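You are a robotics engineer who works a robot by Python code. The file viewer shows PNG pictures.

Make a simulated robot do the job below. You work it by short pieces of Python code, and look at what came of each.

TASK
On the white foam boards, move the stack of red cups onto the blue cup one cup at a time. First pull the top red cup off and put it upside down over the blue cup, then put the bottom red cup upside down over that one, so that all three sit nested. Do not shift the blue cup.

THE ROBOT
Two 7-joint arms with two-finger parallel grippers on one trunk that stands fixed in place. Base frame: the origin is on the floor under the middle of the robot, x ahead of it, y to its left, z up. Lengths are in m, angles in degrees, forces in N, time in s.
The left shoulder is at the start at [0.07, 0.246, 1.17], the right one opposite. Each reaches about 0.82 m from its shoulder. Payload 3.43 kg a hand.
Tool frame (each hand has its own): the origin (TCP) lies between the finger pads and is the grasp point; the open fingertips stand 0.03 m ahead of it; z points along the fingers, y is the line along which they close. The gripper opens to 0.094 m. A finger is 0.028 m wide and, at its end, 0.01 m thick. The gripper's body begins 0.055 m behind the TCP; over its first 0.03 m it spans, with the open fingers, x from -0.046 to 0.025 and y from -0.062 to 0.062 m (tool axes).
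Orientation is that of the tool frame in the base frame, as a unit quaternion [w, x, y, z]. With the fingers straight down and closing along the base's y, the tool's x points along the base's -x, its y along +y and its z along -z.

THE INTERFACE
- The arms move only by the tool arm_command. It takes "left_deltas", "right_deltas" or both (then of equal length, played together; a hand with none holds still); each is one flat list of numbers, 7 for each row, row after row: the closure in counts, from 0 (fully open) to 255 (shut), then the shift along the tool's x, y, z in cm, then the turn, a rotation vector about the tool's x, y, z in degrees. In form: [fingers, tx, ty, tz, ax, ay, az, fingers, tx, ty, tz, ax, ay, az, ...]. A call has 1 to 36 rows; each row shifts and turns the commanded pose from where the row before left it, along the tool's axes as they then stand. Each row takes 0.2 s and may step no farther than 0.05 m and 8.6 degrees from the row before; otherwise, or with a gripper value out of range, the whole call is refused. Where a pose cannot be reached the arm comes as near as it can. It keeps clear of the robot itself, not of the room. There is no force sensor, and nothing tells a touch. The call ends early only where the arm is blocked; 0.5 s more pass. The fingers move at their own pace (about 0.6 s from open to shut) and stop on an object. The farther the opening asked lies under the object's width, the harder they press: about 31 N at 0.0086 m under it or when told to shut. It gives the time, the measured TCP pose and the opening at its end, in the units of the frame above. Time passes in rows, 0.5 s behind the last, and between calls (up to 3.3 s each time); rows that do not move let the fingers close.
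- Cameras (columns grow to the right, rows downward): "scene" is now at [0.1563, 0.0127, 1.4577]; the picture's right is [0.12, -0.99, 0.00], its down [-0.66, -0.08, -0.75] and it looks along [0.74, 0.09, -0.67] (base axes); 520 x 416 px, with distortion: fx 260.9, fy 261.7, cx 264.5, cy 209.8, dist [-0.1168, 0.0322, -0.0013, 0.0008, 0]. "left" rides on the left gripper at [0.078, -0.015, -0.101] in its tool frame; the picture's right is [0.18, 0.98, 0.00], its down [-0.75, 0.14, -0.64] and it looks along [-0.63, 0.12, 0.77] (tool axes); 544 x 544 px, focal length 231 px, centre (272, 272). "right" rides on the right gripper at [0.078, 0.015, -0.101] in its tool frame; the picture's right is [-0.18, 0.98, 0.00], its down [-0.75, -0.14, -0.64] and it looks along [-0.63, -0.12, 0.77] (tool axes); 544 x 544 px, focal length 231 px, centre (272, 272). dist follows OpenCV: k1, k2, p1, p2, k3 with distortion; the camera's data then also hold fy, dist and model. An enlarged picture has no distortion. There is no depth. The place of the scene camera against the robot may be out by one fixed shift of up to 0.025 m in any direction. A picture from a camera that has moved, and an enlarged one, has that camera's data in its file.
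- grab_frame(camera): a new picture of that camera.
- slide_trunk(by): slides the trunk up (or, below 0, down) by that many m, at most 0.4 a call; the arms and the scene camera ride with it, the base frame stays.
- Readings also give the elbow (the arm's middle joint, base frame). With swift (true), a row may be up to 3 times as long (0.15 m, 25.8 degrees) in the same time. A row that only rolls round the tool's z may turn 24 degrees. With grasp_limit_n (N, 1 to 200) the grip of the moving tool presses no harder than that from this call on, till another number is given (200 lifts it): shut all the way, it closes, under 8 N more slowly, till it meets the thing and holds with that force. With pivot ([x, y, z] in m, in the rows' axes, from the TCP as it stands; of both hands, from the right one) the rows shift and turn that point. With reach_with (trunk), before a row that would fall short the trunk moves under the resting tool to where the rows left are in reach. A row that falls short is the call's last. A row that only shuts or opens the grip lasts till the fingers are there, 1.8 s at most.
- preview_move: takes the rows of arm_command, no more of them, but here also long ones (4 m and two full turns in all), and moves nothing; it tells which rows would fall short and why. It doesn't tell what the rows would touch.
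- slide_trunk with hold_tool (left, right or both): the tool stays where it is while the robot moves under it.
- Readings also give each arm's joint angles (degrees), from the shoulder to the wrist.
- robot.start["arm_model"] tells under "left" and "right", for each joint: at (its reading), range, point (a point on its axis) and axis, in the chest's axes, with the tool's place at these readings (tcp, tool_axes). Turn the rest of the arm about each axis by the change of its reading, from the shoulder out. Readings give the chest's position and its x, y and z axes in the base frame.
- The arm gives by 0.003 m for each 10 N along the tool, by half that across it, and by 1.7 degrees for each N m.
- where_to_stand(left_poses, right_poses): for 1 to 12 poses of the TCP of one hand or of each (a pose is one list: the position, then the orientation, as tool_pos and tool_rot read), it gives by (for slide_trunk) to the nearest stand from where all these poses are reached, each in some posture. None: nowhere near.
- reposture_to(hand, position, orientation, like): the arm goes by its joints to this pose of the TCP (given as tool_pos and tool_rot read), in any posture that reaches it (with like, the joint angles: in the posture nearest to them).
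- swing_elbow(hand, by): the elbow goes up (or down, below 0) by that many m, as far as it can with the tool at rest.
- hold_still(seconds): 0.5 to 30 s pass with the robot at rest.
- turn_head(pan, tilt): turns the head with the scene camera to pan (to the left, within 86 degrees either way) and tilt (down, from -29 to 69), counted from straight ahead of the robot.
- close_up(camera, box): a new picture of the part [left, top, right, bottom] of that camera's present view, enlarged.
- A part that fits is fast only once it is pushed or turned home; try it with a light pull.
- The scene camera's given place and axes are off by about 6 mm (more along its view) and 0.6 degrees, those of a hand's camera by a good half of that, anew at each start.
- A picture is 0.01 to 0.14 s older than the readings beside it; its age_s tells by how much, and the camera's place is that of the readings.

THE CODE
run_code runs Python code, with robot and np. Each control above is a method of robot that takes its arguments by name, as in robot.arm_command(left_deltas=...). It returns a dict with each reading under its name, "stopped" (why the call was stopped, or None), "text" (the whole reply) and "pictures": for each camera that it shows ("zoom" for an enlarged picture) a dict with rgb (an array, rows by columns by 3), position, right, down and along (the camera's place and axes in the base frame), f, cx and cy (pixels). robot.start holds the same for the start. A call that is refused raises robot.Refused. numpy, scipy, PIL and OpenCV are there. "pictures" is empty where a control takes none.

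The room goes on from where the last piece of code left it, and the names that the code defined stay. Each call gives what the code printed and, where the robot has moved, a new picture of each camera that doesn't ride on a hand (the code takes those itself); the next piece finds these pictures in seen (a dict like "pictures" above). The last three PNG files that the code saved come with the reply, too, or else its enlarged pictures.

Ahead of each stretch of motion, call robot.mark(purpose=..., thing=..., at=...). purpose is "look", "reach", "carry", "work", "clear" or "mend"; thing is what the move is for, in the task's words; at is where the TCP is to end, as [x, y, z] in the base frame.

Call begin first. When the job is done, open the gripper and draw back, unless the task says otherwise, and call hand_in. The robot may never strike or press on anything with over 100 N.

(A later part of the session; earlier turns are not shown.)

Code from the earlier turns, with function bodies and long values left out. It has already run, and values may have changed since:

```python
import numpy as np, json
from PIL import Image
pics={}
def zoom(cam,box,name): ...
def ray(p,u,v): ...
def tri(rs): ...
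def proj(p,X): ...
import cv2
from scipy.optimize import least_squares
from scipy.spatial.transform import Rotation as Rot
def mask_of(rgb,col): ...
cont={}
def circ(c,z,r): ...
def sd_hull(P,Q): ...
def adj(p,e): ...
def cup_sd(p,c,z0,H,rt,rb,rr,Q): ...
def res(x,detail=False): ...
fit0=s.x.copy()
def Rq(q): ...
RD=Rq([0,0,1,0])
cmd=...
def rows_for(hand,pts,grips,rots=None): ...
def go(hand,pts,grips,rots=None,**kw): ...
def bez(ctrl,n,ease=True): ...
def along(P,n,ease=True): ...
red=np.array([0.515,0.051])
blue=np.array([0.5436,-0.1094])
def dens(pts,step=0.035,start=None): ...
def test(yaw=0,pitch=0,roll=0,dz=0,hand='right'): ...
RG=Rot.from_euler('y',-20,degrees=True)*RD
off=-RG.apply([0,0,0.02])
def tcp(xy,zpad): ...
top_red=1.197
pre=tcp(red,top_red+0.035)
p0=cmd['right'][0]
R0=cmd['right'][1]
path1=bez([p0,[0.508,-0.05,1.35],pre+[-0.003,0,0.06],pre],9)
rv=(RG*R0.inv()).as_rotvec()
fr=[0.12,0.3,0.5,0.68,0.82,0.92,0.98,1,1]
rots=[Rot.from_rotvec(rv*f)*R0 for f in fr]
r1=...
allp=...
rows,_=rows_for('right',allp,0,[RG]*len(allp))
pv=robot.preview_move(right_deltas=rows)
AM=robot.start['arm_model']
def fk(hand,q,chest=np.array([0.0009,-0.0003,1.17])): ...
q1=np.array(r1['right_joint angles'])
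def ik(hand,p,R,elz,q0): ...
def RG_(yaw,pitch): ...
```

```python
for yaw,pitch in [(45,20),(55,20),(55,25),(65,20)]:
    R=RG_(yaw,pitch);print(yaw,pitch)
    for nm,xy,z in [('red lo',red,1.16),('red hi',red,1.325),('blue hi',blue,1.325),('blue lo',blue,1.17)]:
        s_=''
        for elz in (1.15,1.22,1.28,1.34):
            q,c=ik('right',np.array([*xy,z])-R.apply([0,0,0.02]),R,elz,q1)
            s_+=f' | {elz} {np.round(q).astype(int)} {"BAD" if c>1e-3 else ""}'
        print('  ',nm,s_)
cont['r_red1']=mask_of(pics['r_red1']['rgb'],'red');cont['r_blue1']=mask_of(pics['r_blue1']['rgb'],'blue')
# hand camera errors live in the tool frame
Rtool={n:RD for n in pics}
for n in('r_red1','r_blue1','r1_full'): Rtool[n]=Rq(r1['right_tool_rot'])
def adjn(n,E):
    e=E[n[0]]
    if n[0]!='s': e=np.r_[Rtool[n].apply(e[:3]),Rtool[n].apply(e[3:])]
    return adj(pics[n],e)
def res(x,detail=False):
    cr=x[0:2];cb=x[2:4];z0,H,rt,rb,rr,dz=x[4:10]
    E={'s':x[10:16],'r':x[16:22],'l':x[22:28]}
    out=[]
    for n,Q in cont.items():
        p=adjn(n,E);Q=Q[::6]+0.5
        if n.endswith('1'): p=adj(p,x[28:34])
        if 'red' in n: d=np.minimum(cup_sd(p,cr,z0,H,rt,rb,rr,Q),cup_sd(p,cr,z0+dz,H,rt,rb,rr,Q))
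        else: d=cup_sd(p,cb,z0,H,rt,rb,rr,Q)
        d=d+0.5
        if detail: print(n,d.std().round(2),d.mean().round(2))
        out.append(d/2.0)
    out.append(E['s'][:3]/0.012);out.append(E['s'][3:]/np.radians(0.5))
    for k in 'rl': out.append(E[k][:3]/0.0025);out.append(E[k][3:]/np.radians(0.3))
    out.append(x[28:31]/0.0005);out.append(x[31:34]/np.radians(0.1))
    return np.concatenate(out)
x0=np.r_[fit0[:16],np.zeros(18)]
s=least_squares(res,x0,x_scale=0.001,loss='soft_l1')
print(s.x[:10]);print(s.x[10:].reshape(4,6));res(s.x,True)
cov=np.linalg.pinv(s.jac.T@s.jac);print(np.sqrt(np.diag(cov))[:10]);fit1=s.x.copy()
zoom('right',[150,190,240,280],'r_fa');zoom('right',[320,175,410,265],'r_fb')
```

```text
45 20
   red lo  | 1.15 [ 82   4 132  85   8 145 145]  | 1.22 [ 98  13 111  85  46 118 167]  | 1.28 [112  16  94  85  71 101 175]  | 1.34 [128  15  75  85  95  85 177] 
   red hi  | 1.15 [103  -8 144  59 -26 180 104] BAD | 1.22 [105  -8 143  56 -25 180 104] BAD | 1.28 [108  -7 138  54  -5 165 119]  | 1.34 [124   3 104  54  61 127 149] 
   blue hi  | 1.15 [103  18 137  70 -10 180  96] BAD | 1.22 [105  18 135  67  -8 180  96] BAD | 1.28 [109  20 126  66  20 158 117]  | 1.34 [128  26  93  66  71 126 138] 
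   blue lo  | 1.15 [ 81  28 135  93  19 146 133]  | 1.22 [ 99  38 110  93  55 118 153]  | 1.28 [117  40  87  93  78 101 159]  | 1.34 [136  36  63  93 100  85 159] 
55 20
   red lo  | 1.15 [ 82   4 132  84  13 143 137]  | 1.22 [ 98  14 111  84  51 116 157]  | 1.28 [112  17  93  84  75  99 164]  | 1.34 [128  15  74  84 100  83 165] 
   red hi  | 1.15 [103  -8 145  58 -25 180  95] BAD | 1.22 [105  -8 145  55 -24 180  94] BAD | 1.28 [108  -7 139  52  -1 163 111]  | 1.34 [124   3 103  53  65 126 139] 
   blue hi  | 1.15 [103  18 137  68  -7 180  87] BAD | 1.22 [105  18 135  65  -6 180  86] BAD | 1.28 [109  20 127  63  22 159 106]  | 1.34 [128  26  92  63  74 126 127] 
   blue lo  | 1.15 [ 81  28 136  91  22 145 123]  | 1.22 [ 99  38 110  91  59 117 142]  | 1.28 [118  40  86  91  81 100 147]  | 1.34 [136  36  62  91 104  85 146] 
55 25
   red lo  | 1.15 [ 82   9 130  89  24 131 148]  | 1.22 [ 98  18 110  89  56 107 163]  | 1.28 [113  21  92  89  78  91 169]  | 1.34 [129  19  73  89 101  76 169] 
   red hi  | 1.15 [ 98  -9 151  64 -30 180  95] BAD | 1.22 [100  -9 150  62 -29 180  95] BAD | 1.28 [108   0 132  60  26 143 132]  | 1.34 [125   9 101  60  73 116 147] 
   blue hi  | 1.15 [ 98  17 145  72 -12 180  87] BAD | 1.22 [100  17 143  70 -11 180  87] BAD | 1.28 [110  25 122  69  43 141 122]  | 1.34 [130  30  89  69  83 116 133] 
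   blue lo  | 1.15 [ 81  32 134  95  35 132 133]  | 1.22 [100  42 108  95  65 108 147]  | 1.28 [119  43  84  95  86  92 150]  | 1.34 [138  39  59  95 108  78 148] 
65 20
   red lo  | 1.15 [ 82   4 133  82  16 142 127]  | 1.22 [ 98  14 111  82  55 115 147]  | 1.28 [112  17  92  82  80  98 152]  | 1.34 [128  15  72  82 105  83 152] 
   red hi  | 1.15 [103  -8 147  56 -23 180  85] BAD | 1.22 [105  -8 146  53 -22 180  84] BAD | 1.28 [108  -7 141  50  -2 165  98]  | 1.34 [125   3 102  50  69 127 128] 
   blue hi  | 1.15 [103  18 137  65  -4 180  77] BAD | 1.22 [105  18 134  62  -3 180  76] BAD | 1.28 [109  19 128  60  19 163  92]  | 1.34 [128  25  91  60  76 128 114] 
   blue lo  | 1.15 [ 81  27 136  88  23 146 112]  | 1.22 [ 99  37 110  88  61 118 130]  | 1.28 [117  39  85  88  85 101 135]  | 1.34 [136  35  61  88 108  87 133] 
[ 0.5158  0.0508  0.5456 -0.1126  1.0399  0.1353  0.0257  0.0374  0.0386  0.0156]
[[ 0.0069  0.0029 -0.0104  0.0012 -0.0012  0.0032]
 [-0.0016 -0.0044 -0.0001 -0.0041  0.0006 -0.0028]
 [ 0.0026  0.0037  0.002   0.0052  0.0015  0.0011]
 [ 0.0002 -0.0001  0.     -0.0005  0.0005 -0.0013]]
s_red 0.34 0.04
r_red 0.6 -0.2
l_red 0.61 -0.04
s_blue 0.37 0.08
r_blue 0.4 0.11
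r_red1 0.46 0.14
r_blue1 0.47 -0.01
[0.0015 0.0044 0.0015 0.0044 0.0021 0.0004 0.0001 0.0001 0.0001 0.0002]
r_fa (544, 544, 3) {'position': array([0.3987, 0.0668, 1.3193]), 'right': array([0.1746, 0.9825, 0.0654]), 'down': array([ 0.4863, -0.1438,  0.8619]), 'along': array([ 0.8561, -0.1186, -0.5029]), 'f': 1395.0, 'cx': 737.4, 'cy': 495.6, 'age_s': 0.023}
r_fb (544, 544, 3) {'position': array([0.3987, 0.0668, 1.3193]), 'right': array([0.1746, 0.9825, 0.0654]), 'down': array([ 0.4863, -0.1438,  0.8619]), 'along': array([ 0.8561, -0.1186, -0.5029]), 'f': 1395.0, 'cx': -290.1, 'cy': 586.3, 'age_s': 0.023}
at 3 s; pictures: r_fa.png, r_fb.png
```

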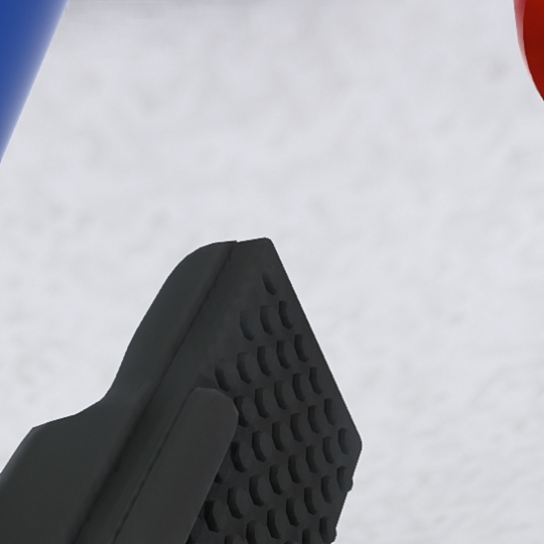

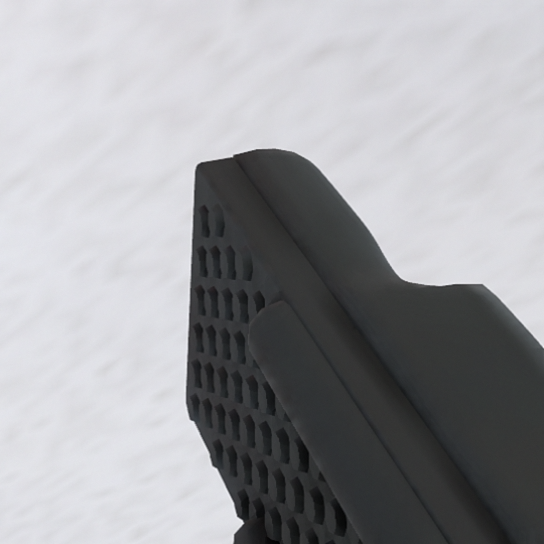

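```python
P1=np.array(r1['right_tool_pos']);R1=Rq(r1['right_tool_rot'])
for n in('r_fa','r_fb'):Rtool[n]=R1
fobs=[('r_fa',1,-1,(269,238)),('r_fa',-1,-1,(362,444)),('r_fb',1,1,(197,163)),('r_fb',-1,1,(187,409))]
for n,sx,sy,uv in fobs:
    print(n,uv,proj(pics[n],P1+R1.apply([sx*0.014,sy*0.047,0.03])))
for sx in(1,-1):
  for sy in (1,-1): print('scene',sx,sy,proj(adj(pics['s_hand1'],fit1[10:16]),P1+R1.apply([sx*0.014,sy*0.047,0.03])))
def res2(x,detail=False):
    E={'s':x[10:16],'r':x[16:22],'l':x[22:28]}
    out=[res(x[:34],detail)]
    w,zt,hy=x[34:37]
    for n,sx,sy,uv in fobs:
        d=proj(adjn(n,E),P1+R1.apply([sx*w,sy*hy,zt]))[0]-uv
        if detail: print(n,d)
        out.append(d/3)
    out.append([(w-0.0135)/0.001,(zt-0.03)/0.001,(hy-0.047)/0.0007])
    return np.concatenate(out)
s=least_squares(res2,np.r_[fit1,0.014,0.03,0.047],x_scale=0.001,loss='soft_l1')
print(s.x[:10]);print(s.x[10:34].reshape(4,6),s.x[34:]);res2(s.x,True)
cov=np.linalg.pinv(s.jac.T@s.jac);print(np.sqrt(np.diag(cov))[:10]);fit2=s.x.copy()
zoom('scene',[222,140,322,200],'s_f1')
```

```text
r_fa (269, 238) [[264.6783 236.1137]]
r_fa (362, 444) [[359.1147 442.8504]]
r_fb (197, 163) [[147.6353 169.3748]]
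r_fb (187, 409) [[144.1329 409.2233]]
scene 1 1 [[137.6407 292.1784]]
scene 1 -1 [[370.7611 308.7169]]
scene -1 1 [[148.5202 237.9666]]
scene -1 -1 [[374.5341 252.8653]]
[ 0.5155  0.0517  0.5452 -0.1117  1.0384  0.1353  0.0257  0.0374  0.0386  0.0156]
[[ 0.0066  0.004  -0.0119  0.0012 -0.001   0.0026]
 [-0.0011 -0.0035  0.0014 -0.004   0.0005 -0.002 ]
 [ 0.0028  0.0045  0.0035  0.005   0.0016  0.0011]
 [-0.0001 -0.0001  0.0001 -0.0007  0.0008 -0.0014]] [0.0138 0.0292 0.0482]
s_red 0.34 0.04
r_red 0.6 -0.2
l_red 0.61 -0.04
s_blue 0.37 0.09
r_blue 0.41 0.12
r_red1 0.46 0.13
r_blue1 0.47 -0.01
r_fa [-0.1251 -0.3947]
r_fa [1.0793 1.8833]
r_fb [-0.5283  0.4095]
r_fb [-0.2219 -2.9797]
[0.0011 0.0006 0.001  0.0003 0.0016 0.0004 0.0001 0.0001 0.0001 0.0002]
s_f1 (417, 520, 3) {'position': array([0.1563, 0.0127, 1.4582]), 'right': array([ 0.1186, -0.9929,  0.    ]), 'down': array([-0.6607, -0.0789, -0.7465]), 'along': array([ 0.7412,  0.0886, -0.6654]), 'f': 1341.2, 'cx': 220.7, 'cy': 414.9, 'age_s': 0.023}
at 3 s; pictures: s_f1.png
```

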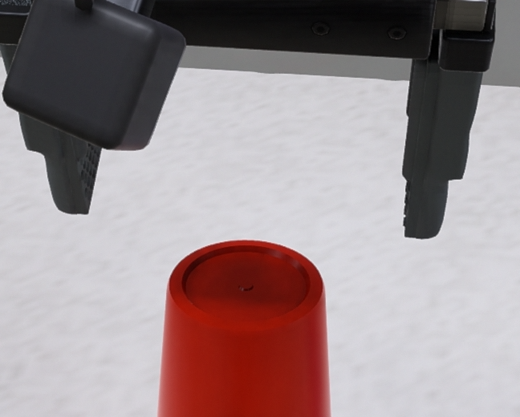

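```python
red=fit2[0:2].copy();blue=fit2[2:4].copy();z0,H,rt,rb,rr,dzn=fit2[4:10]
top_red=z0+H+dzn; top_blue=z0+H
R_old=cmd['right'][1]; pad0=cmd['right'][0]+R_old.apply([0,0,0.02])
RG=RG_(55,25); off=-RG.apply([0,0,0.02])
pad1=np.array([*red,top_red-0.03])
fy=[0.1,0.25,0.4,0.55,0.7,0.85,0.96,1.0];fz=[0.03,0.1,0.2,0.35,0.55,0.75,0.92,1]
rots=[RG_(55*f,20+5*f) for f in fy]
pts=[pad0+(pad1-pad0)*f-R.apply([0,0,0.02]) for f,R in zip(fz,rots)]
allp=pts+[tcp(red,1.305),tcp(blue,1.305),tcp(blue,1.159),tcp(blue,1.23),tcp(red,1.22),tcp(red,1.143),tcp(red,1.32),tcp(blue,1.32),tcp(blue,1.175),tcp(blue,1.30)]
rows,_=rows_for('right',allp,0,rots+[RG]*(len(allp)-8))
pv=robot.preview_move(right_deltas=rows)['text'];print(pv)
def snap(name,cam='right',r=None):
    g=robot.grab_frame(camera=cam)['pictures'][cam];pics[name]=g
    Image.fromarray(g['rgb']).save(name+'.png');return g
if 'every row' in pv:
    robot.mark(purpose='reach',thing='top red cup',at=[float(v) for v in pts[-1]])
    r2=go('right',pts,0,rots); print(r2['right_elbow'])
    snap('r2');snap('l2','left')
```

```text
every row is in reach
stopped None t 5.4 pos [0.5097, 0.0429, 1.1773] cmd [0.5106 0.0448 1.1775] rot [0.192, -0.452, 0.865, 0.099] open 0.0939 [78.8, 6.6, 133.6, 89.5, 15.3, 136.5, 142.2] chest [-0.0005, -0.0006, 1.1705]
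[0.3617, -0.2588, 1.1327]
at 5 s; pictures: scene, r2.png, l2.png
```

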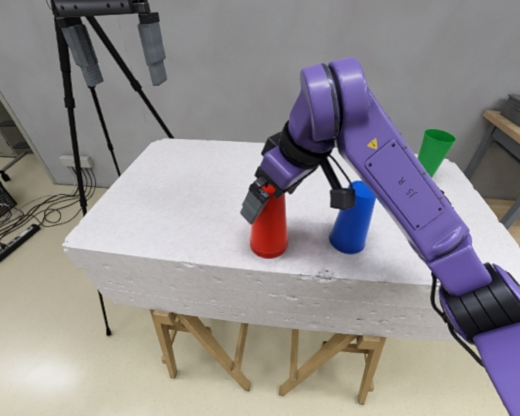

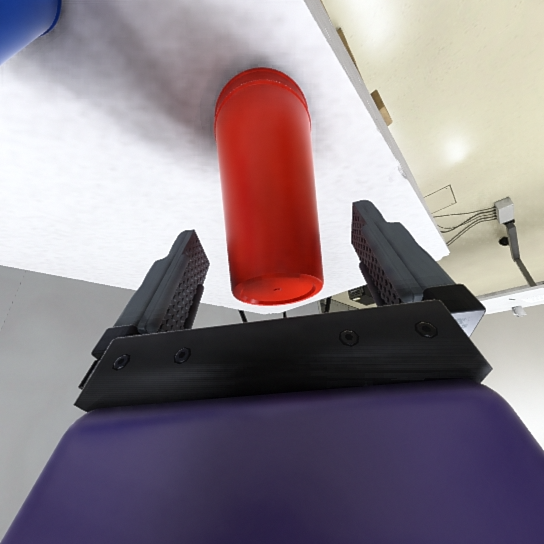

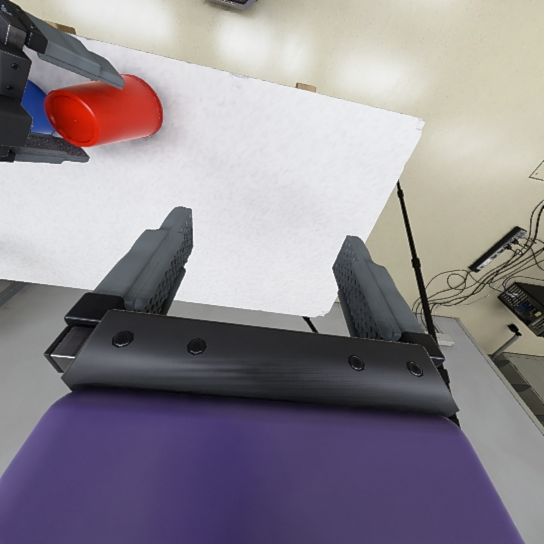

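```python
sp=robot.start['pictures']['scene']
def sray(p,u,v):
    K=np.array([[p['f'],0,p['cx']],[0,p['fy'],p['cy']],[0,0,1]])
    x,y=cv2.undistortPoints(np.array([[[u,v]]],float),K,p['dist'])[0,0]
    d=p['along']+x*p['right']+y*p['down'];return p['position'],d
for uv in [(64,245),(260,271),(518,291),(425,180)]:
    o,d=sray(adj(sp,fit2[10:16]),*uv);print(uv,o+d*(z0-o[2])/d[2])
zoom('right',[140,55,400,315],'r_red2')
P2=np.array(r2['right_tool_pos']);R2=Rq(r2['right_tool_rot']);Rtool['r_red2']=R2
E={'s':fit2[10:16],'r':fit2[16:22],'l':fit2[22:28]}
Q=mask_of(pics['r_red2']['rgb'],'red')[::4]+0.5
p=adjn('r_red2',E)
def f(x): return np.minimum(cup_sd(p,x[:2],x[2],H,rt,rb,rr,Q),cup_sd(p,x[:2],x[2]+dzn,H,rt,rb,rr,Q))+0.5
s=least_squares(f,np.r_[red,z0],x_scale=0.001,loss='soft_l1');print(s.x,np.median(np.abs(s.fun)))
print('cup axis at pad height in tool frame',R2.inv().apply(np.array([*s.x[:2],s.x[2]+H+dzn-0.03])-P2))
print(np.degrees((RG.inv()*R2).as_rotvec()))
```

```text
(64, 245) [0.451  0.4909 1.0384]
(260, 271) [0.4461 0.0602 1.0384]
(518, 291) [ 0.4471 -0.4253  1.0384]
(425, 180) [ 0.7969 -0.3625  1.0384]
r_red2 (544, 544, 3) {'position': array([ 0.4323, -0.0401,  1.2353]), 'right': array([-0.7104,  0.6998,  0.0748]), 'down': array([0.3484, 0.2573, 0.9013]), 'along': array([ 0.6116,  0.6664, -0.4266]), 'f': 482.9, 'cx': 276.2, 'cy': 454.0, 'age_s': 0.049}
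[0.5161 0.0508 1.0392] 0.38194861477518316
cup axis at pad height in tool frame [-0.002  -0.0007  0.0198]
[ 0.0566  0.0391 -0.1906]
at 5 s; pictures: r_red2.png
```

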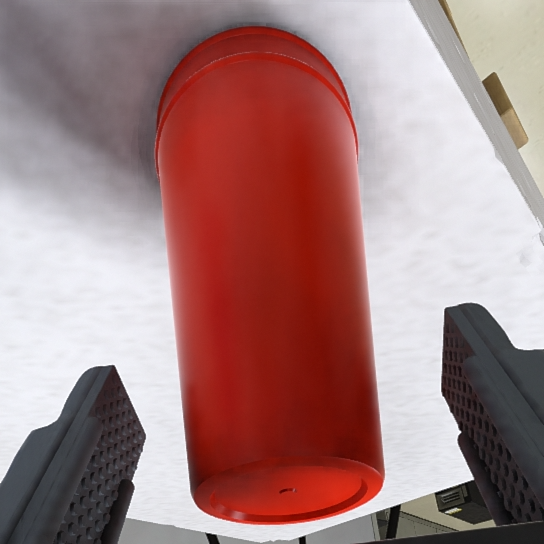

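```python
pc=cmd['right'][0].copy()
robot.mark(purpose='reach',thing='top red cup',at=[float(v) for v in pc])
r3=go('right',[pc],255,grasp_limit_n=8)
zoom('right',[140,55,400,315],'r_red3')
print(r3['text'])
if 0.045<r3['right_opening']<0.068:
    robot.mark(purpose='work',thing='top red cup',at=[float(v) for v in pc+[0,0,0.015]])
    r4=go('right',[pc+[0,0,0.006],pc+[0,0,0.015]],255)
    zoom('right',[140,55,400,315],'r_red4')
    zoom('scene',[215,170,325,262],'s_red4')
```

```text
stopped None t 8.1 pos [0.51, 0.0426, 1.1773] cmd [0.5106 0.0448 1.1775] rot [0.192, -0.452, 0.866, 0.098] open 0.0571 [78.8, 6.6, 133.6, 89.3, 15.4, 136.6, 142.1] chest [-0.0005, -0.0006, 1.1704]
r_red3 (544, 544, 3) {'position': array([ 0.4328, -0.0404,  1.2354]), 'right': array([-0.7109,  0.6993,  0.0751]), 'down': array([0.3494, 0.2584, 0.9006]), 'along': array([ 0.6105,  0.6665, -0.428 ]), 'f': 482.9, 'cx': 276.2, 'cy': 454.0, 'age_s': 0.045}
t: 8.1
left_tool_pos: [0.5259, 0.2613, 1.3744]
left_tool_rot: [0.0, 0.0, 1.0, 0.0]
left_opening: 0.0938
left_joint angles: [154.1, 1.0, -1.6, 43.2, 122.9, 143.9, 121.2]
left_elbow: [0.2221, 0.2513, 1.4189]
right_tool_pos: [0.51, 0.0426, 1.1773]
right_tool_rot: [0.192, -0.452, 0.866, 0.098]
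right_opening: 0.0571
right_joint angles: [78.8, 6.6, 133.6, 89.3, 15.4, 136.6, 142.1]
right_elbow: [0.3617, -0.2588, 1.1327]
right joints allow a turn about the tool's z of: [60.0, -340.0]
trunk travel left (down, up): [-0.75, 0.09]
chest position: [-0.0005, -0.0006, 1.1704]
chest axes: [[1.0, 0.0, -0.0001], [0.0, 1.0, 0.0], [0.0001, 0.0, 1.0]]
head pan, tilt: [6.8, 41.7]
stopped None t 9.0 pos [0.5076, 0.0441, 1.1917] cmd [0.5106 0.0448 1.1925] rot [0.192, -0.452, 0.866, 0.098] open 0.057 [81.2, 6.2, 133.8, 87.8, 16.0, 137.7, 141.4] chest [-0.0005, -0.0005, 1.1704]
r_red4 (544, 544, 3) {'position': array([ 0.4334, -0.0408,  1.2499]), 'right': array([-0.7094,  0.701 ,  0.0738]), 'down': array([0.3491, 0.2584, 0.9007]), 'along': array([ 0.6124,  0.6648, -0.428 ]), 'f': 482.9, 'cx': 276.2, 'cy': 454.0, 'age_s': 0.052}
s_red4 (417, 520, 3) {'position': array([0.1562, 0.0129, 1.4588]), 'right': array([ 0.1187, -0.9929,  0.0001]), 'down': array([-0.6606, -0.0791, -0.7465]), 'along': array([ 0.7413,  0.0886, -0.6653]), 'f': 1175.0, 'cx': 234.7, 'cy': 180.1, 'age_s': 0.052}
at 9 s; pictures: scene, r_red3.png, r_red4.png, s_red4.png
```

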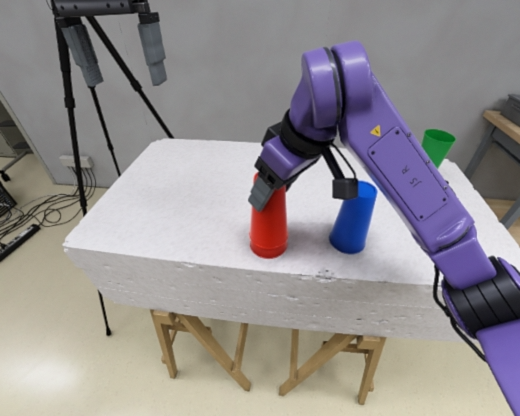

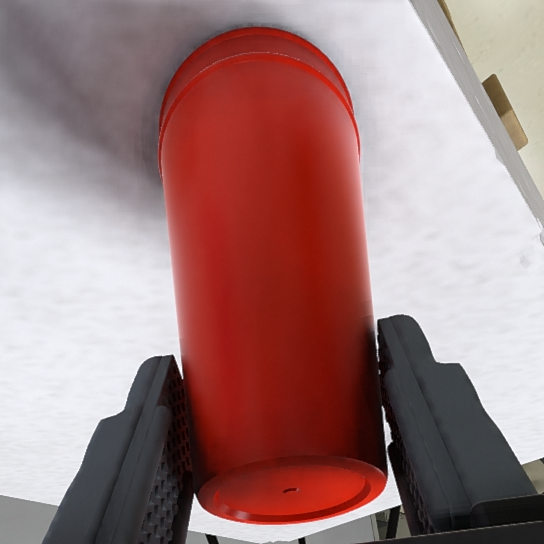

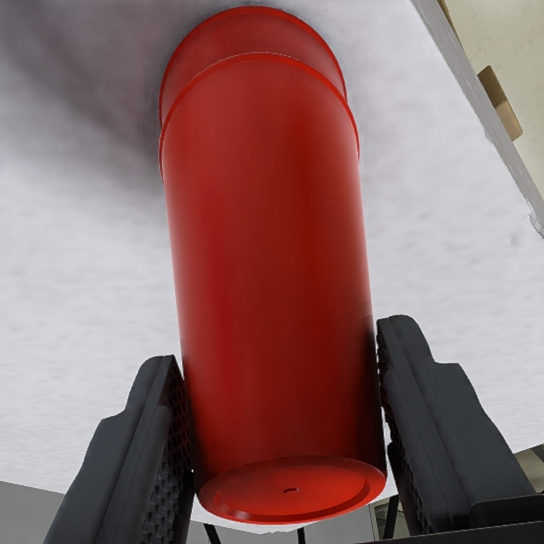

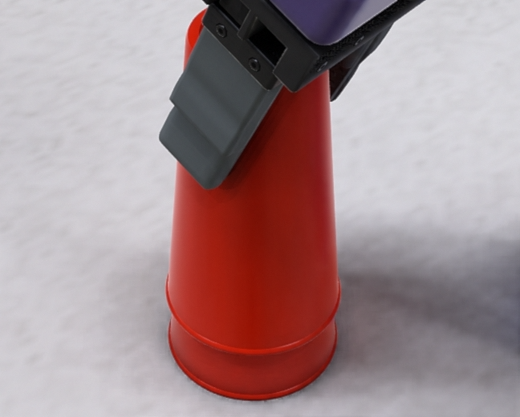

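```python
grasp1=pc.copy()
D=np.r_[blue-red,0]
def arc(a,b,zc,zp,n):
    # straight up from a to zc, a rounded arc with its peak near zp, then straight down to b
    from math import comb
    a=np.array(a,float);b=np.array(b,float)
    zb=max(zc,b[2]);h=(zp-0.125*(zc+zb))/0.75
    c=np.array([[a[0],a[1],zc],[a[0],a[1],h],[b[0],b[1],h],[b[0],b[1],zb]])
    t=np.linspace(0,1,300)
    P=sum(comb(3,i)*(t**i*(1-t)**(3-i))[:,None]*c[i] for i in range(4))
    return along(np.vstack([a,P,b+[0,0,-1e-9]]),n)
a=cmd['right'][0];b=grasp1+D;b[2]=1.312
path=arc(a,b,1.305,1.332,14);print(path,np.linalg.norm(np.diff(np.vstack([a,path]),axis=0),axis=1))
rows,_=rows_for('right',path,255)
pv=robot.preview_move(right_deltas=rows)['text'];print(pv)
if 'every row' in pv:
    robot.mark(purpose='carry',thing='top red cup',at=[float(v) for v in grasp1+D])
    r5=go('right',path,255);print(r5['right_elbow'])
    snap('r5');snap('l5','left')
    zoom('scene',[290,90,440,270],'s5')
```

```text
[[ 0.5106  0.0448  1.2026]
 [ 0.5106  0.0448  1.2178]
 [ 0.5106  0.0448  1.2371]
 [ 0.5106  0.0448  1.2598]
 [ 0.5106  0.0448  1.285 ]
 [ 0.511   0.0428  1.3115]
 [ 0.5153  0.0193  1.3247]
 [ 0.5201 -0.0074  1.3299]
 [ 0.5249 -0.0338  1.3319]
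 [ 0.5294 -0.0586  1.3317]
 [ 0.5335 -0.0809  1.3297]
 [ 0.5368 -0.0995  1.3259]
 [ 0.5393 -0.1132  1.3201]
 [ 0.5403 -0.1186  1.312 ]] [0.0101 0.0152 0.0194 0.0227 0.0252 0.0265 0.0272 0.0277 0.0269 0.0252 0.0227 0.0193 0.0151 0.0097]
every row is in reach
stopped None t 12.3 pos [0.5402, -0.1197, 1.3115] cmd [ 0.5403 -0.1186  1.312 ] rot [0.191, -0.451, 0.866, 0.099] open 0.057 [105.2, 28.6, 123.7, 75.8, 43.8, 137.3, 126.5] chest [0.0, -0.0012, 1.1689]
[0.3227, -0.364, 1.2579]
s5 (417, 520, 3) {'position': array([0.1567, 0.0124, 1.4578]), 'right': array([ 0.1187, -0.9929, -0.0003]), 'down': array([-0.6609, -0.0788, -0.7463]), 'along': array([ 0.741 ,  0.0888, -0.6656]), 'f': 568.2, 'cx': 27.2, 'cy': 278.4, 'age_s': 0.049}
at 12 s; pictures: scene, r5.png, l5.png, s5.png
```

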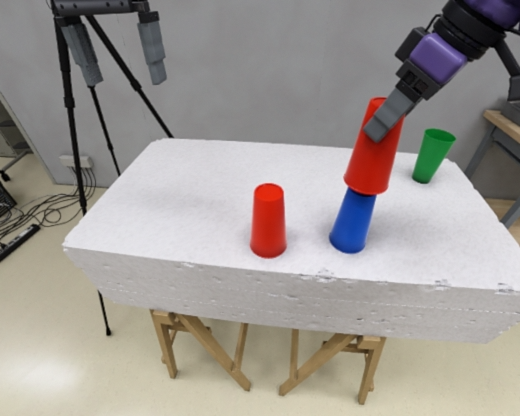

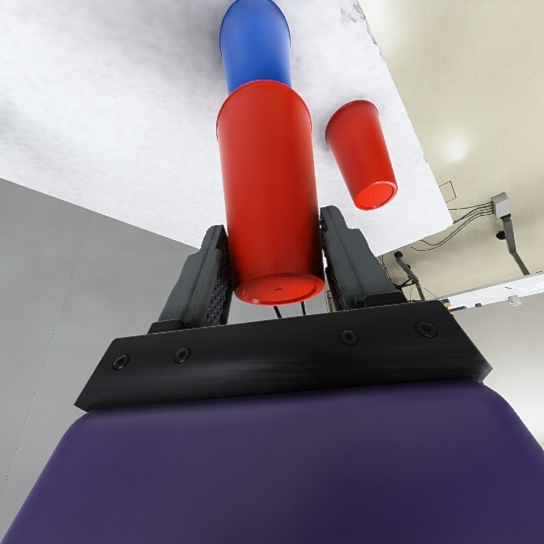

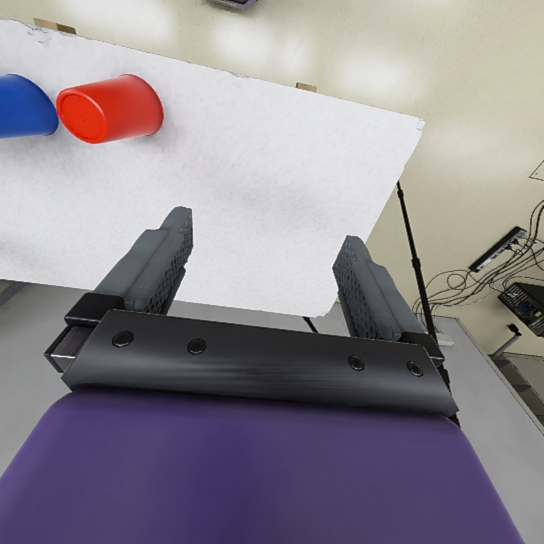

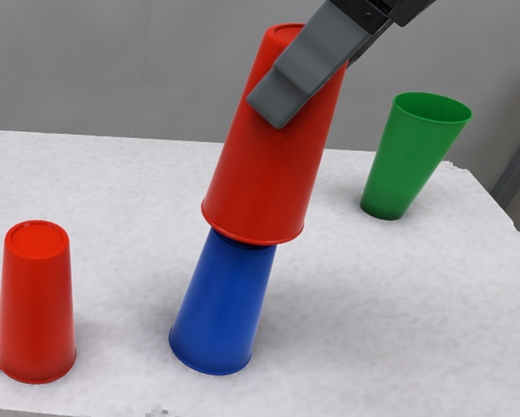

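```python
def colmask(rgb,col):
    a=rgb.astype(float)
    if col=='red': return (a[...,0]-np.maximum(a[...,1],a[...,2]))/(a.sum(2)/3+20)>0.22
    return (a[...,2]-np.maximum(a[...,0],a[...,1]))/(a.sum(2)/3+20)>0.17
def outline(p,col,seed,allow_blue=False):
    rgb=p['rgb'];m=cv2.morphologyEx(colmask(rgb,col).astype(np.uint8),cv2.MORPH_CLOSE,np.ones((3,3),np.uint8))
    cs,_=cv2.findContours(m,cv2.RETR_EXTERNAL,cv2.CHAIN_APPROX_NONE)
    uv=proj(p,seed)[0]
    cs=[c for c in cs if cv2.contourArea(c)>300]
    c=max(cs,key=lambda c:cv2.pointPolygonTest(c,(float(uv[0]),float(uv[1])),True))[:,0,:]
    red_,blue_=colmask(rgb,'red'),colmask(rgb,'blue')
    bad=(rgb.max(2)<95)&~red_&~blue_
    bad=cv2.morphologyEx(bad.astype(np.uint8),cv2.MORPH_OPEN,np.ones((4,4),np.uint8))>0
    if col=='blue': bad|=red_
    elif not allow_blue: bad|=blue_
    bad=cv2.dilate(bad.astype(np.uint8),np.ones((9,9),np.uint8))>0
    h,w=m.shape
    ok=~bad[c[:,1],c[:,0]]&(c[:,0]>1)&(c[:,1]>1)&(c[:,0]<w-2)&(c[:,1]<h-2)
    return c[ok].astype(float)+0.5
def cup_sd2(p,base,tilt,Q):
    R=Rot.from_rotvec([tilt[0],tilt[1],0]);c=(0,0)
    body=R.apply(np.vstack([circ(c,H,rt-0.0015),circ(c,H-0.002,rt),circ(c,0,rb)]))+base
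    rim=R.apply(np.vstack([circ(c,0.0003,rr),circ(c,0.0017,rr)]))+base
    return np.minimum(sd_hull(proj(p,body),Q),sd_hull(proj(p,rim),Q))+0.5
def show(items,name):
    ims=[]
    for p,Qs in items:
        im=p['rgb'].copy()
        for Q in Qs:
            for u,v in Q.astype(int): im[v,u]=[0,255,0]
        ims.append(cv2.copyMakeBorder(im,0,544-im.shape[0],0,544-im.shape[1],cv2.BORDER_CONSTANT))
    Image.fromarray(np.hstack(ims)).save(name)
zoom('right',[160,0,420,260],'r5z');zoom('scene',[290,130,445,260],'s5z')
Rtool['r5z']=Rq(r5['right_tool_rot'])
zr=z0+dzn+1.312-grasp1[2]
obs={}
for n in('r5z','s5z'):
    p=adjn(n,E)
    obs[n]=(outline(p,'red',[*blue,zr+0.04],True),outline(p,'blue',[*blue,z0+0.04]))
show([(pics[n],obs[n]) for n in obs],'o5.png')
def f(x):
    out=[]
    for i,n in enumerate(obs):
        e=x[7+6*i:13+6*i];p=adj(adjn(n,E),e)
        out+=[cup_sd2(p,x[0:3],x[3:5],obs[n][0][::4]),cup_sd2(p,np.r_[x[5:7],z0],(0,0),obs[n][1][::4])]
        out+=[e[:3]/0.001,e[3:]/np.radians(0.15)]
    return np.concatenate(out)
s=least_squares(f,np.r_[blue,zr,0,0,blue,np.zeros(12)],x_scale=0.001,loss='cauchy')
print('red base',s.x[:3],'expected z',zr,'tilt',np.degrees(s.x[3:5]),'blue',s.x[5:7],'offset',s.x[:2]-s.x[5:7],np.median(abs(s.fun)));print(s.x[7:])
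```

```text
r5z (544, 544, 3) {'position': array([ 0.4634, -0.2049,  1.3699]), 'right': array([-0.7122,  0.6977,  0.0772]), 'down': array([0.3497, 0.2573, 0.9008]), 'along': array([ 0.6087,  0.6685, -0.4273]), 'f': 482.9, 'cx': 234.3, 'cy': 569.1, 'age_s': 0.05}
s5z (417, 520, 3) {'position': array([0.1567, 0.0124, 1.4578]), 'right': array([ 0.1187, -0.9929, -0.0003]), 'down': array([-0.6609, -0.0788, -0.7463]), 'along': array([ 0.741 ,  0.0888, -0.6656]), 'f': 790.9, 'cx': -69.6, 'cy': 255.9, 'age_s': 0.049}
red base [ 0.5434 -0.1114  1.1885] expected z 1.1885592231535578 tilt [ 0.2505 -0.1321] blue [ 0.5443 -0.1111] offset [-0.0009 -0.0003] 0.31987818585679406
[-0.004   0.     -0.0001  0.0031 -0.0056  0.0002  0.0003 -0.     -0.0009  0.0006  0.0006  0.    ]
at 12 s; pictures: r5z.png, s5z.png, o5.png
```

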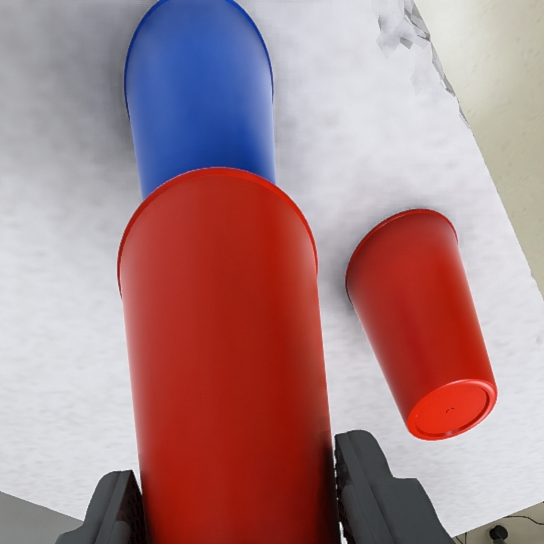

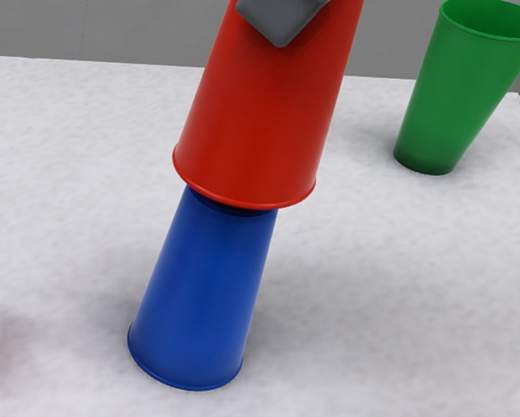

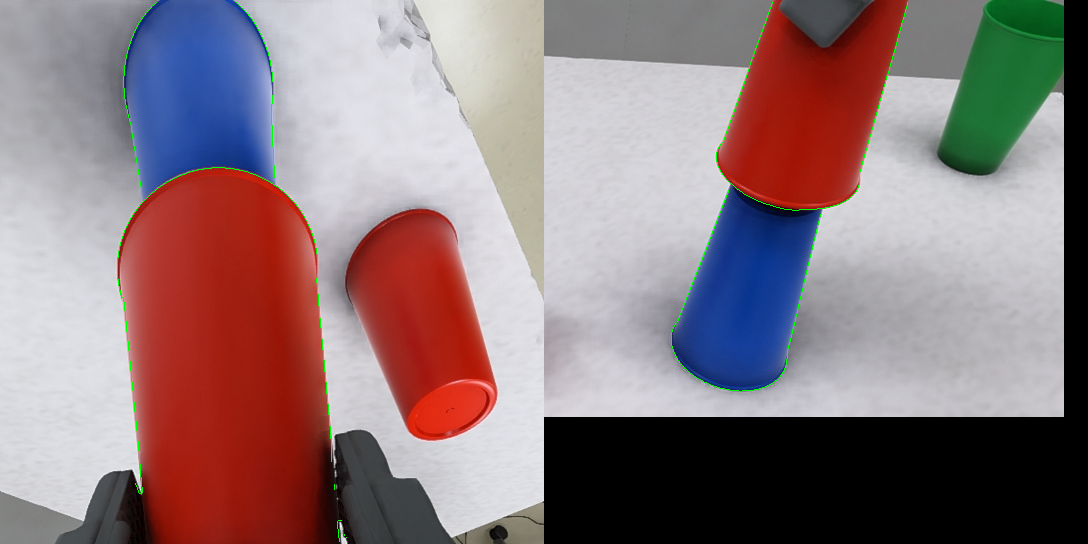

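```python
a=cmd['right'][0].copy();place1=np.array([a[0]+0.001,a[1]+0.0006,grasp1[2]+0.0003])
fz=[0.08,0.22,0.40,0.58,0.73,0.85,0.93,0.975,1.0]
path=[np.r_[a[:2]+(place1[:2]-a[:2])*min(1,f*3),a[2]+(place1[2]-a[2])*f] for f in fz]
robot.mark(purpose='carry',thing='top red cup',at=[float(v) for v in place1])
r6=go('right',path,255);print(r6['right_elbow'])
zoom('right',[140,55,400,315],'r6z');zoom('scene',[300,170,410,262],'s6z');zoom('left',[0,55,100,155],'l6z')
```

```text
stopped None t 14.5 pos [0.539, -0.1193, 1.1779] cmd [ 0.5413 -0.118   1.1778] rot [0.192, -0.451, 0.866, 0.099] open 0.0572 [83.0, 35.9, 129.0, 95.6, 42.5, 124.7, 137.7] chest [-0.0004, -0.0009, 1.1702]
[0.3169, -0.3975, 1.1572]
r6z (544, 544, 3) {'position': array([ 0.4622, -0.2023,  1.2358]), 'right': array([-0.7088,  0.7014,  0.0746]), 'down': array([0.3497, 0.2577, 0.9007]), 'along': array([ 0.6126,  0.6645, -0.428 ]), 'f': 482.9, 'cx': 276.2, 'cy': 454.0, 'age_s': 0.043}
s6z (417, 520, 3) {'position': array([0.156 , 0.0127, 1.4578]), 'right': array([ 0.1187, -0.9929,  0.    ]), 'down': array([-0.6605, -0.079 , -0.7466]), 'along': array([ 0.7413,  0.0886, -0.6652]), 'f': 1141.9, 'cx': -149.3, 'cy': 179.4, 'age_s': 0.043}
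l6z (544, 544, 3) {'position': array([0.4472, 0.2472, 1.477 ]), 'right': array([-0.1846,  0.9829,  0.001 ]), 'down': array([0.7545, 0.1411, 0.641 ]), 'along': array([ 0.6298,  0.1191, -0.7676]), 'f': 1255.5, 'cx': 1479.7, 'cy': 1180.5, 'age_s': 0.049}
at 15 s; pictures: scene, r6z.png, s6z.png, l6z.png
```

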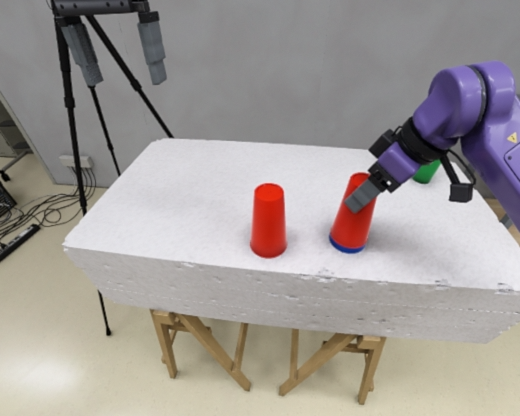

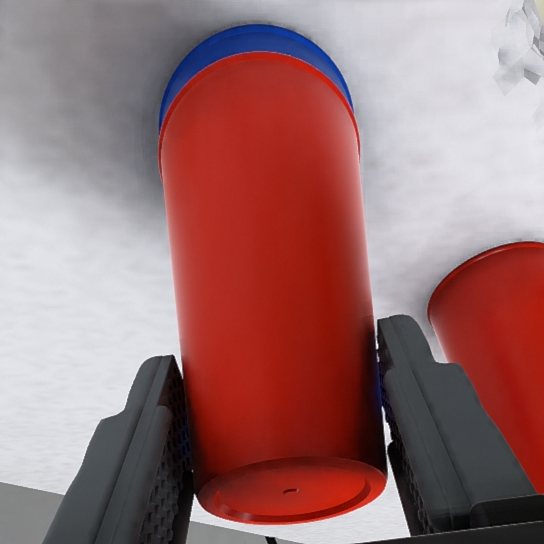

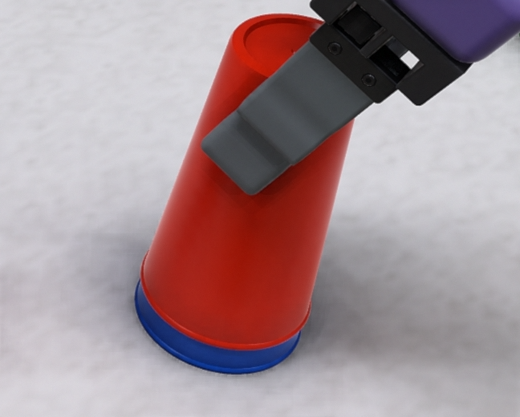

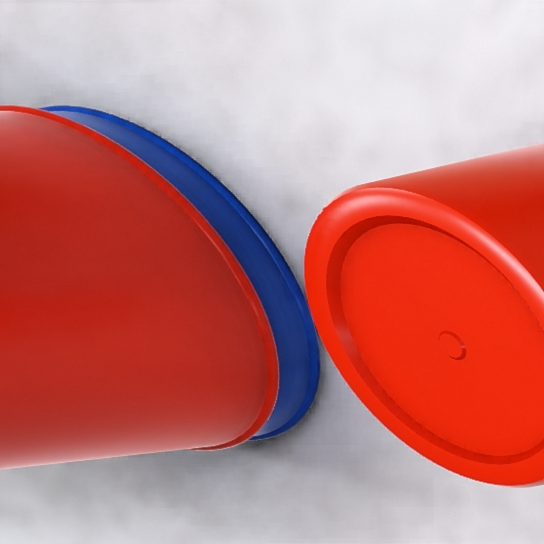

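```python
zoom('scene',[215,170,325,262],'s6r');zoom('left',[35,45,170,180],'l6r')
Rtool['l6r']=RD
Qs={n:outline(pics[n],'red',[*red,z0+0.07]) for n in('s6r','l6r')}
def f(x): return np.concatenate([cup_sd2(adjn(n,E),np.r_[x,z0],(0,0),Qs[n][::4]) for n in Qs])
s=least_squares(f,red,x_scale=0.001,loss='cauchy');print(s.x,red,np.median(abs(s.fun)))
red2=s.x.copy()
if np.linalg.norm(red2-red)<0.003:
    grasp2=grasp1+[0,0,-dzn]+np.r_[(red2-red)*0.5,0]
    a=cmd['right'][0].copy()
    robot.mark(purpose='clear',thing='top red cup',at=[float(v) for v in a+[0,0,0.06]])
    go('right',[a],0)
    path=arc(a,grasp2,1.228,1.258,13);print(path,np.linalg.norm(np.diff(np.vstack([a,path]),axis=0),axis=1))
    rows,_=rows_for('right',path,0)
    pv=robot.preview_move(right_deltas=rows)['text'];print(pv)
    zoom('right',[140,55,400,315],'r7z')
```

```text
s6r (417, 520, 3) {'position': array([0.156 , 0.0127, 1.4578]), 'right': array([ 0.1187, -0.9929,  0.    ]), 'down': array([-0.6605, -0.079 , -0.7466]), 'along': array([ 0.7413,  0.0886, -0.6652]), 'f': 1175.0, 'cx': 234.7, 'cy': 180.1, 'age_s': 0.043}
l6r (544, 544, 3) {'position': array([0.4472, 0.2472, 1.477 ]), 'right': array([-0.1846,  0.9829,  0.001 ]), 'down': array([0.7545, 0.1411, 0.641 ]), 'along': array([ 0.6298,  0.1191, -0.7676]), 'f': 930.0, 'cx': 955.0, 'cy': 914.7, 'age_s': 0.049}
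[0.5145 0.0522] [0.5155 0.0517] 0.5403403105308655
stopped None t 15.1 pos [0.5393, -0.1194, 1.1775] cmd [ 0.5413 -0.118   1.1778] rot [0.192, -0.451, 0.866, 0.099] open 0.0939 [83.0, 35.9, 129.0, 95.6, 42.5, 124.7, 137.7] chest [-0.0, -0.0009, 1.1702]
[[ 0.5413 -0.118   1.1893]
 [ 0.5413 -0.118   1.2068]
 [ 0.5413 -0.1179  1.2292]
 [ 0.538  -0.1009  1.2472]
 [ 0.5328 -0.0737  1.255 ]
 [ 0.5271 -0.0439  1.2579]
 [ 0.5213 -0.0134  1.2569]
 [ 0.5157  0.016   1.2516]
 [ 0.5109  0.0409  1.2384]
 [ 0.5101  0.0451  1.2133]
 [ 0.5101  0.0451  1.1909]
 [ 0.5101  0.0451  1.1734]
 [ 0.5101  0.0451  1.1618]] [0.0116 0.0175 0.0224 0.025  0.0288 0.0305 0.031  0.0305 0.0285 0.0254 0.0224 0.0175 0.0116]
every row is in reach
r7z (544, 544, 3) {'position': array([ 0.4626, -0.2024,  1.2354]), 'right': array([-0.7088,  0.7013,  0.0749]), 'down': array([0.3502, 0.2578, 0.9005]), 'along': array([ 0.6123,  0.6645, -0.4284]), 'f': 482.9, 'cx': 276.2, 'cy': 454.0, 'age_s': 0.046}
at 15 s; pictures: scene, s6r.png, l6r.png, r7z.png
```

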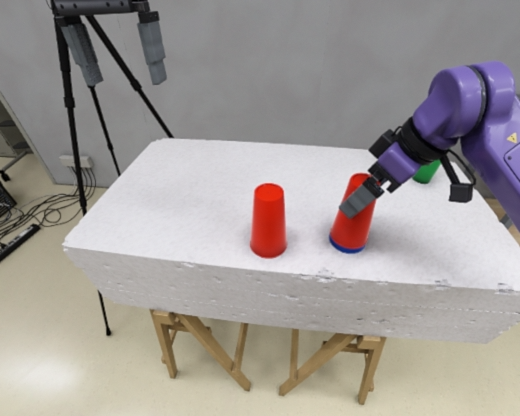

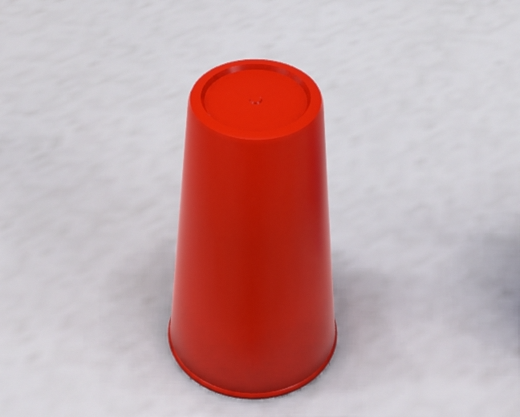

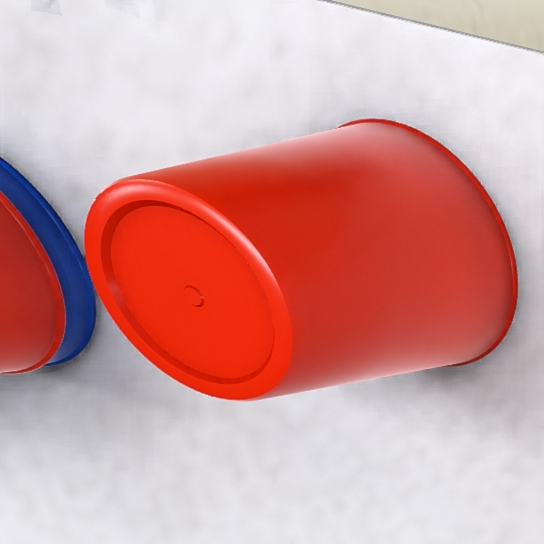

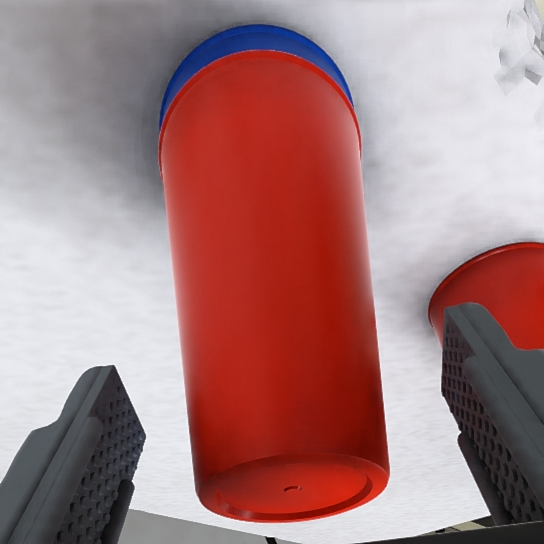

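```python
robot.mark(purpose='reach',thing='bottom red cup',at=[float(v) for v in grasp2])
r8=go('right',path,0)
zoom('right',[140,55,400,315],'r8z');Rtool['r8z']=Rq(r8['right_tool_rot'])
p=adjn('r8z',E);Q=outline(p,'red',[*red,z0+0.07])[::4]
s=least_squares(lambda x:cup_sd2(p,x,(0,0),Q),np.r_[red,z0],x_scale=0.001,loss='cauchy')
pt=pics['r8z']['position']-Rtool['r8z'].apply([0.078,0.015,-0.101])
pt2=pics['r_red2']['position']-R2.apply([0.078,0.015,-0.101])
print(s.x,'in tool',Rtool['r8z'].inv().apply(s.x+[0,0,H-0.03]-pt),'first grasp',R2.inv().apply(np.array([0.5161,0.0508,1.0392+dzn+H-0.03])-pt2))
```

```text
stopped None t 18.3 pos [0.5078, 0.0452, 1.1632] cmd [0.5101 0.0451 1.1618] rot [0.192, -0.451, 0.866, 0.099] open 0.0939 [85.1, 13.2, 122.9, 90.8, 34.8, 121.2, 155.1] chest [-0.0001, -0.001, 1.1702]
r8z (544, 544, 3) {'position': array([ 0.4323, -0.0399,  1.2198]), 'right': array([-0.7095,  0.7006,  0.0757]), 'down': array([0.3493, 0.2563, 0.9013]), 'along': array([ 0.612 ,  0.6659, -0.4267]), 'f': 482.9, 'cx': 276.2, 'cy': 454.0, 'age_s': 0.044}
[0.5168 0.0503 1.0378] in tool [-0.0006 -0.0023  0.0202] first grasp [-0.0013 -0.0017  0.0188]
at 18 s; pictures: scene, r8z.png
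```

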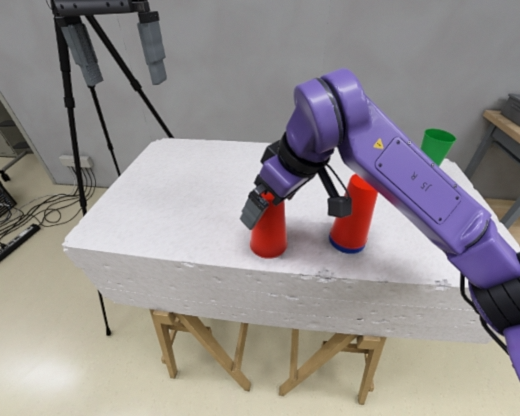

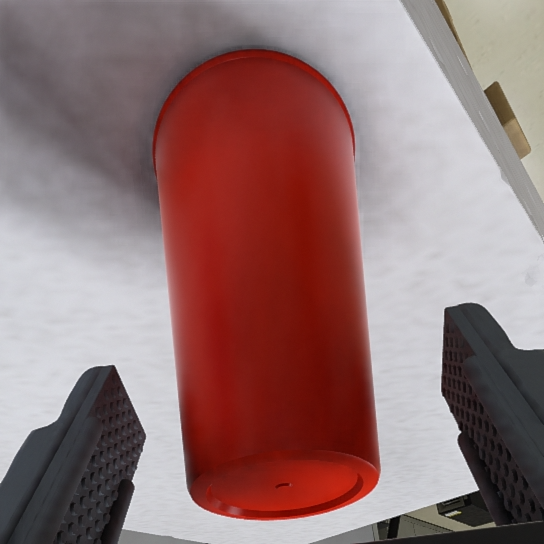

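```python
a=cmd['right'][0].copy()
b=place1.copy();b[2]=1.312+dzn
path=bez([a,a+[0,0,0.12],np.r_[a[:2]+0.1*(b[:2]-a[:2]),1.37],np.r_[b[:2],1.372],b],14)
for q in path: print(q,'dist to stack',np.linalg.norm(q[:2]-b[:2]).round(3),'rim above top',(z0+q[2]-a[2]-top_red).round(3))
rows,_=rows_for('right',path,255)
pv=robot.preview_move(right_deltas=rows)['text'];print(pv)
robot.mark(purpose='reach',thing='bottom red cup',at=[float(v) for v in a])
r9=go('right',[a],255,grasp_limit_n=8)
zoom('right',[140,55,400,315],'r9z')
```

```text
[0.5101 0.045  1.1726] dist to stack 0.166 rim above top -0.14
[0.5102 0.0447 1.1886] dist to stack 0.166 rim above top -0.124
[0.5104 0.0436 1.2091] dist to stack 0.164 rim above top -0.104
[0.5109 0.0409 1.2329] dist to stack 0.162 rim above top -0.08
[0.5119 0.0356 1.2591] dist to stack 0.156 rim above top -0.054
[0.5138 0.0261 1.2858] dist to stack 0.147 rim above top -0.027
[0.5166 0.011  1.3107] dist to stack 0.131 rim above top -0.002
[ 0.5206 -0.0096  1.3311] dist to stack 0.11 rim above top 0.018
[ 0.5253 -0.034   1.3448] dist to stack 0.085 rim above top 0.032
[ 0.5301 -0.0593  1.3516] dist to stack 0.06 rim above top 0.039
[ 0.5346 -0.0829  1.3522] dist to stack 0.036 rim above top 0.039
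[ 0.5383 -0.1023  1.3472] dist to stack 0.016 rim above top 0.034
[ 0.5407 -0.1148  1.3377] dist to stack 0.003 rim above top 0.025
[ 0.5413 -0.118   1.3276] dist to stack 0.0 rim above top 0.015
every row is in reach
stopped None t 21.0 pos [0.508, 0.0457, 1.1629] cmd [0.5101 0.0451 1.1618] rot [0.192, -0.452, 0.866, 0.1] open 0.0571 [85.1, 13.1, 122.9, 90.6, 34.9, 121.2, 155.1] chest [-0.0002, -0.0008, 1.1702]
r9z (544, 544, 3) {'position': array([ 0.4314, -0.0385,  1.22  ]), 'right': array([-0.7082,  0.702 ,  0.075 ]), 'down': array([0.3512, 0.2581, 0.9   ]), 'along': array([ 0.6125,  0.6638, -0.4293]), 'f': 482.9, 'cx': 276.2, 'cy': 454.0, 'age_s': 0.039}
at 21 s; pictures: scene, r9z.png
```

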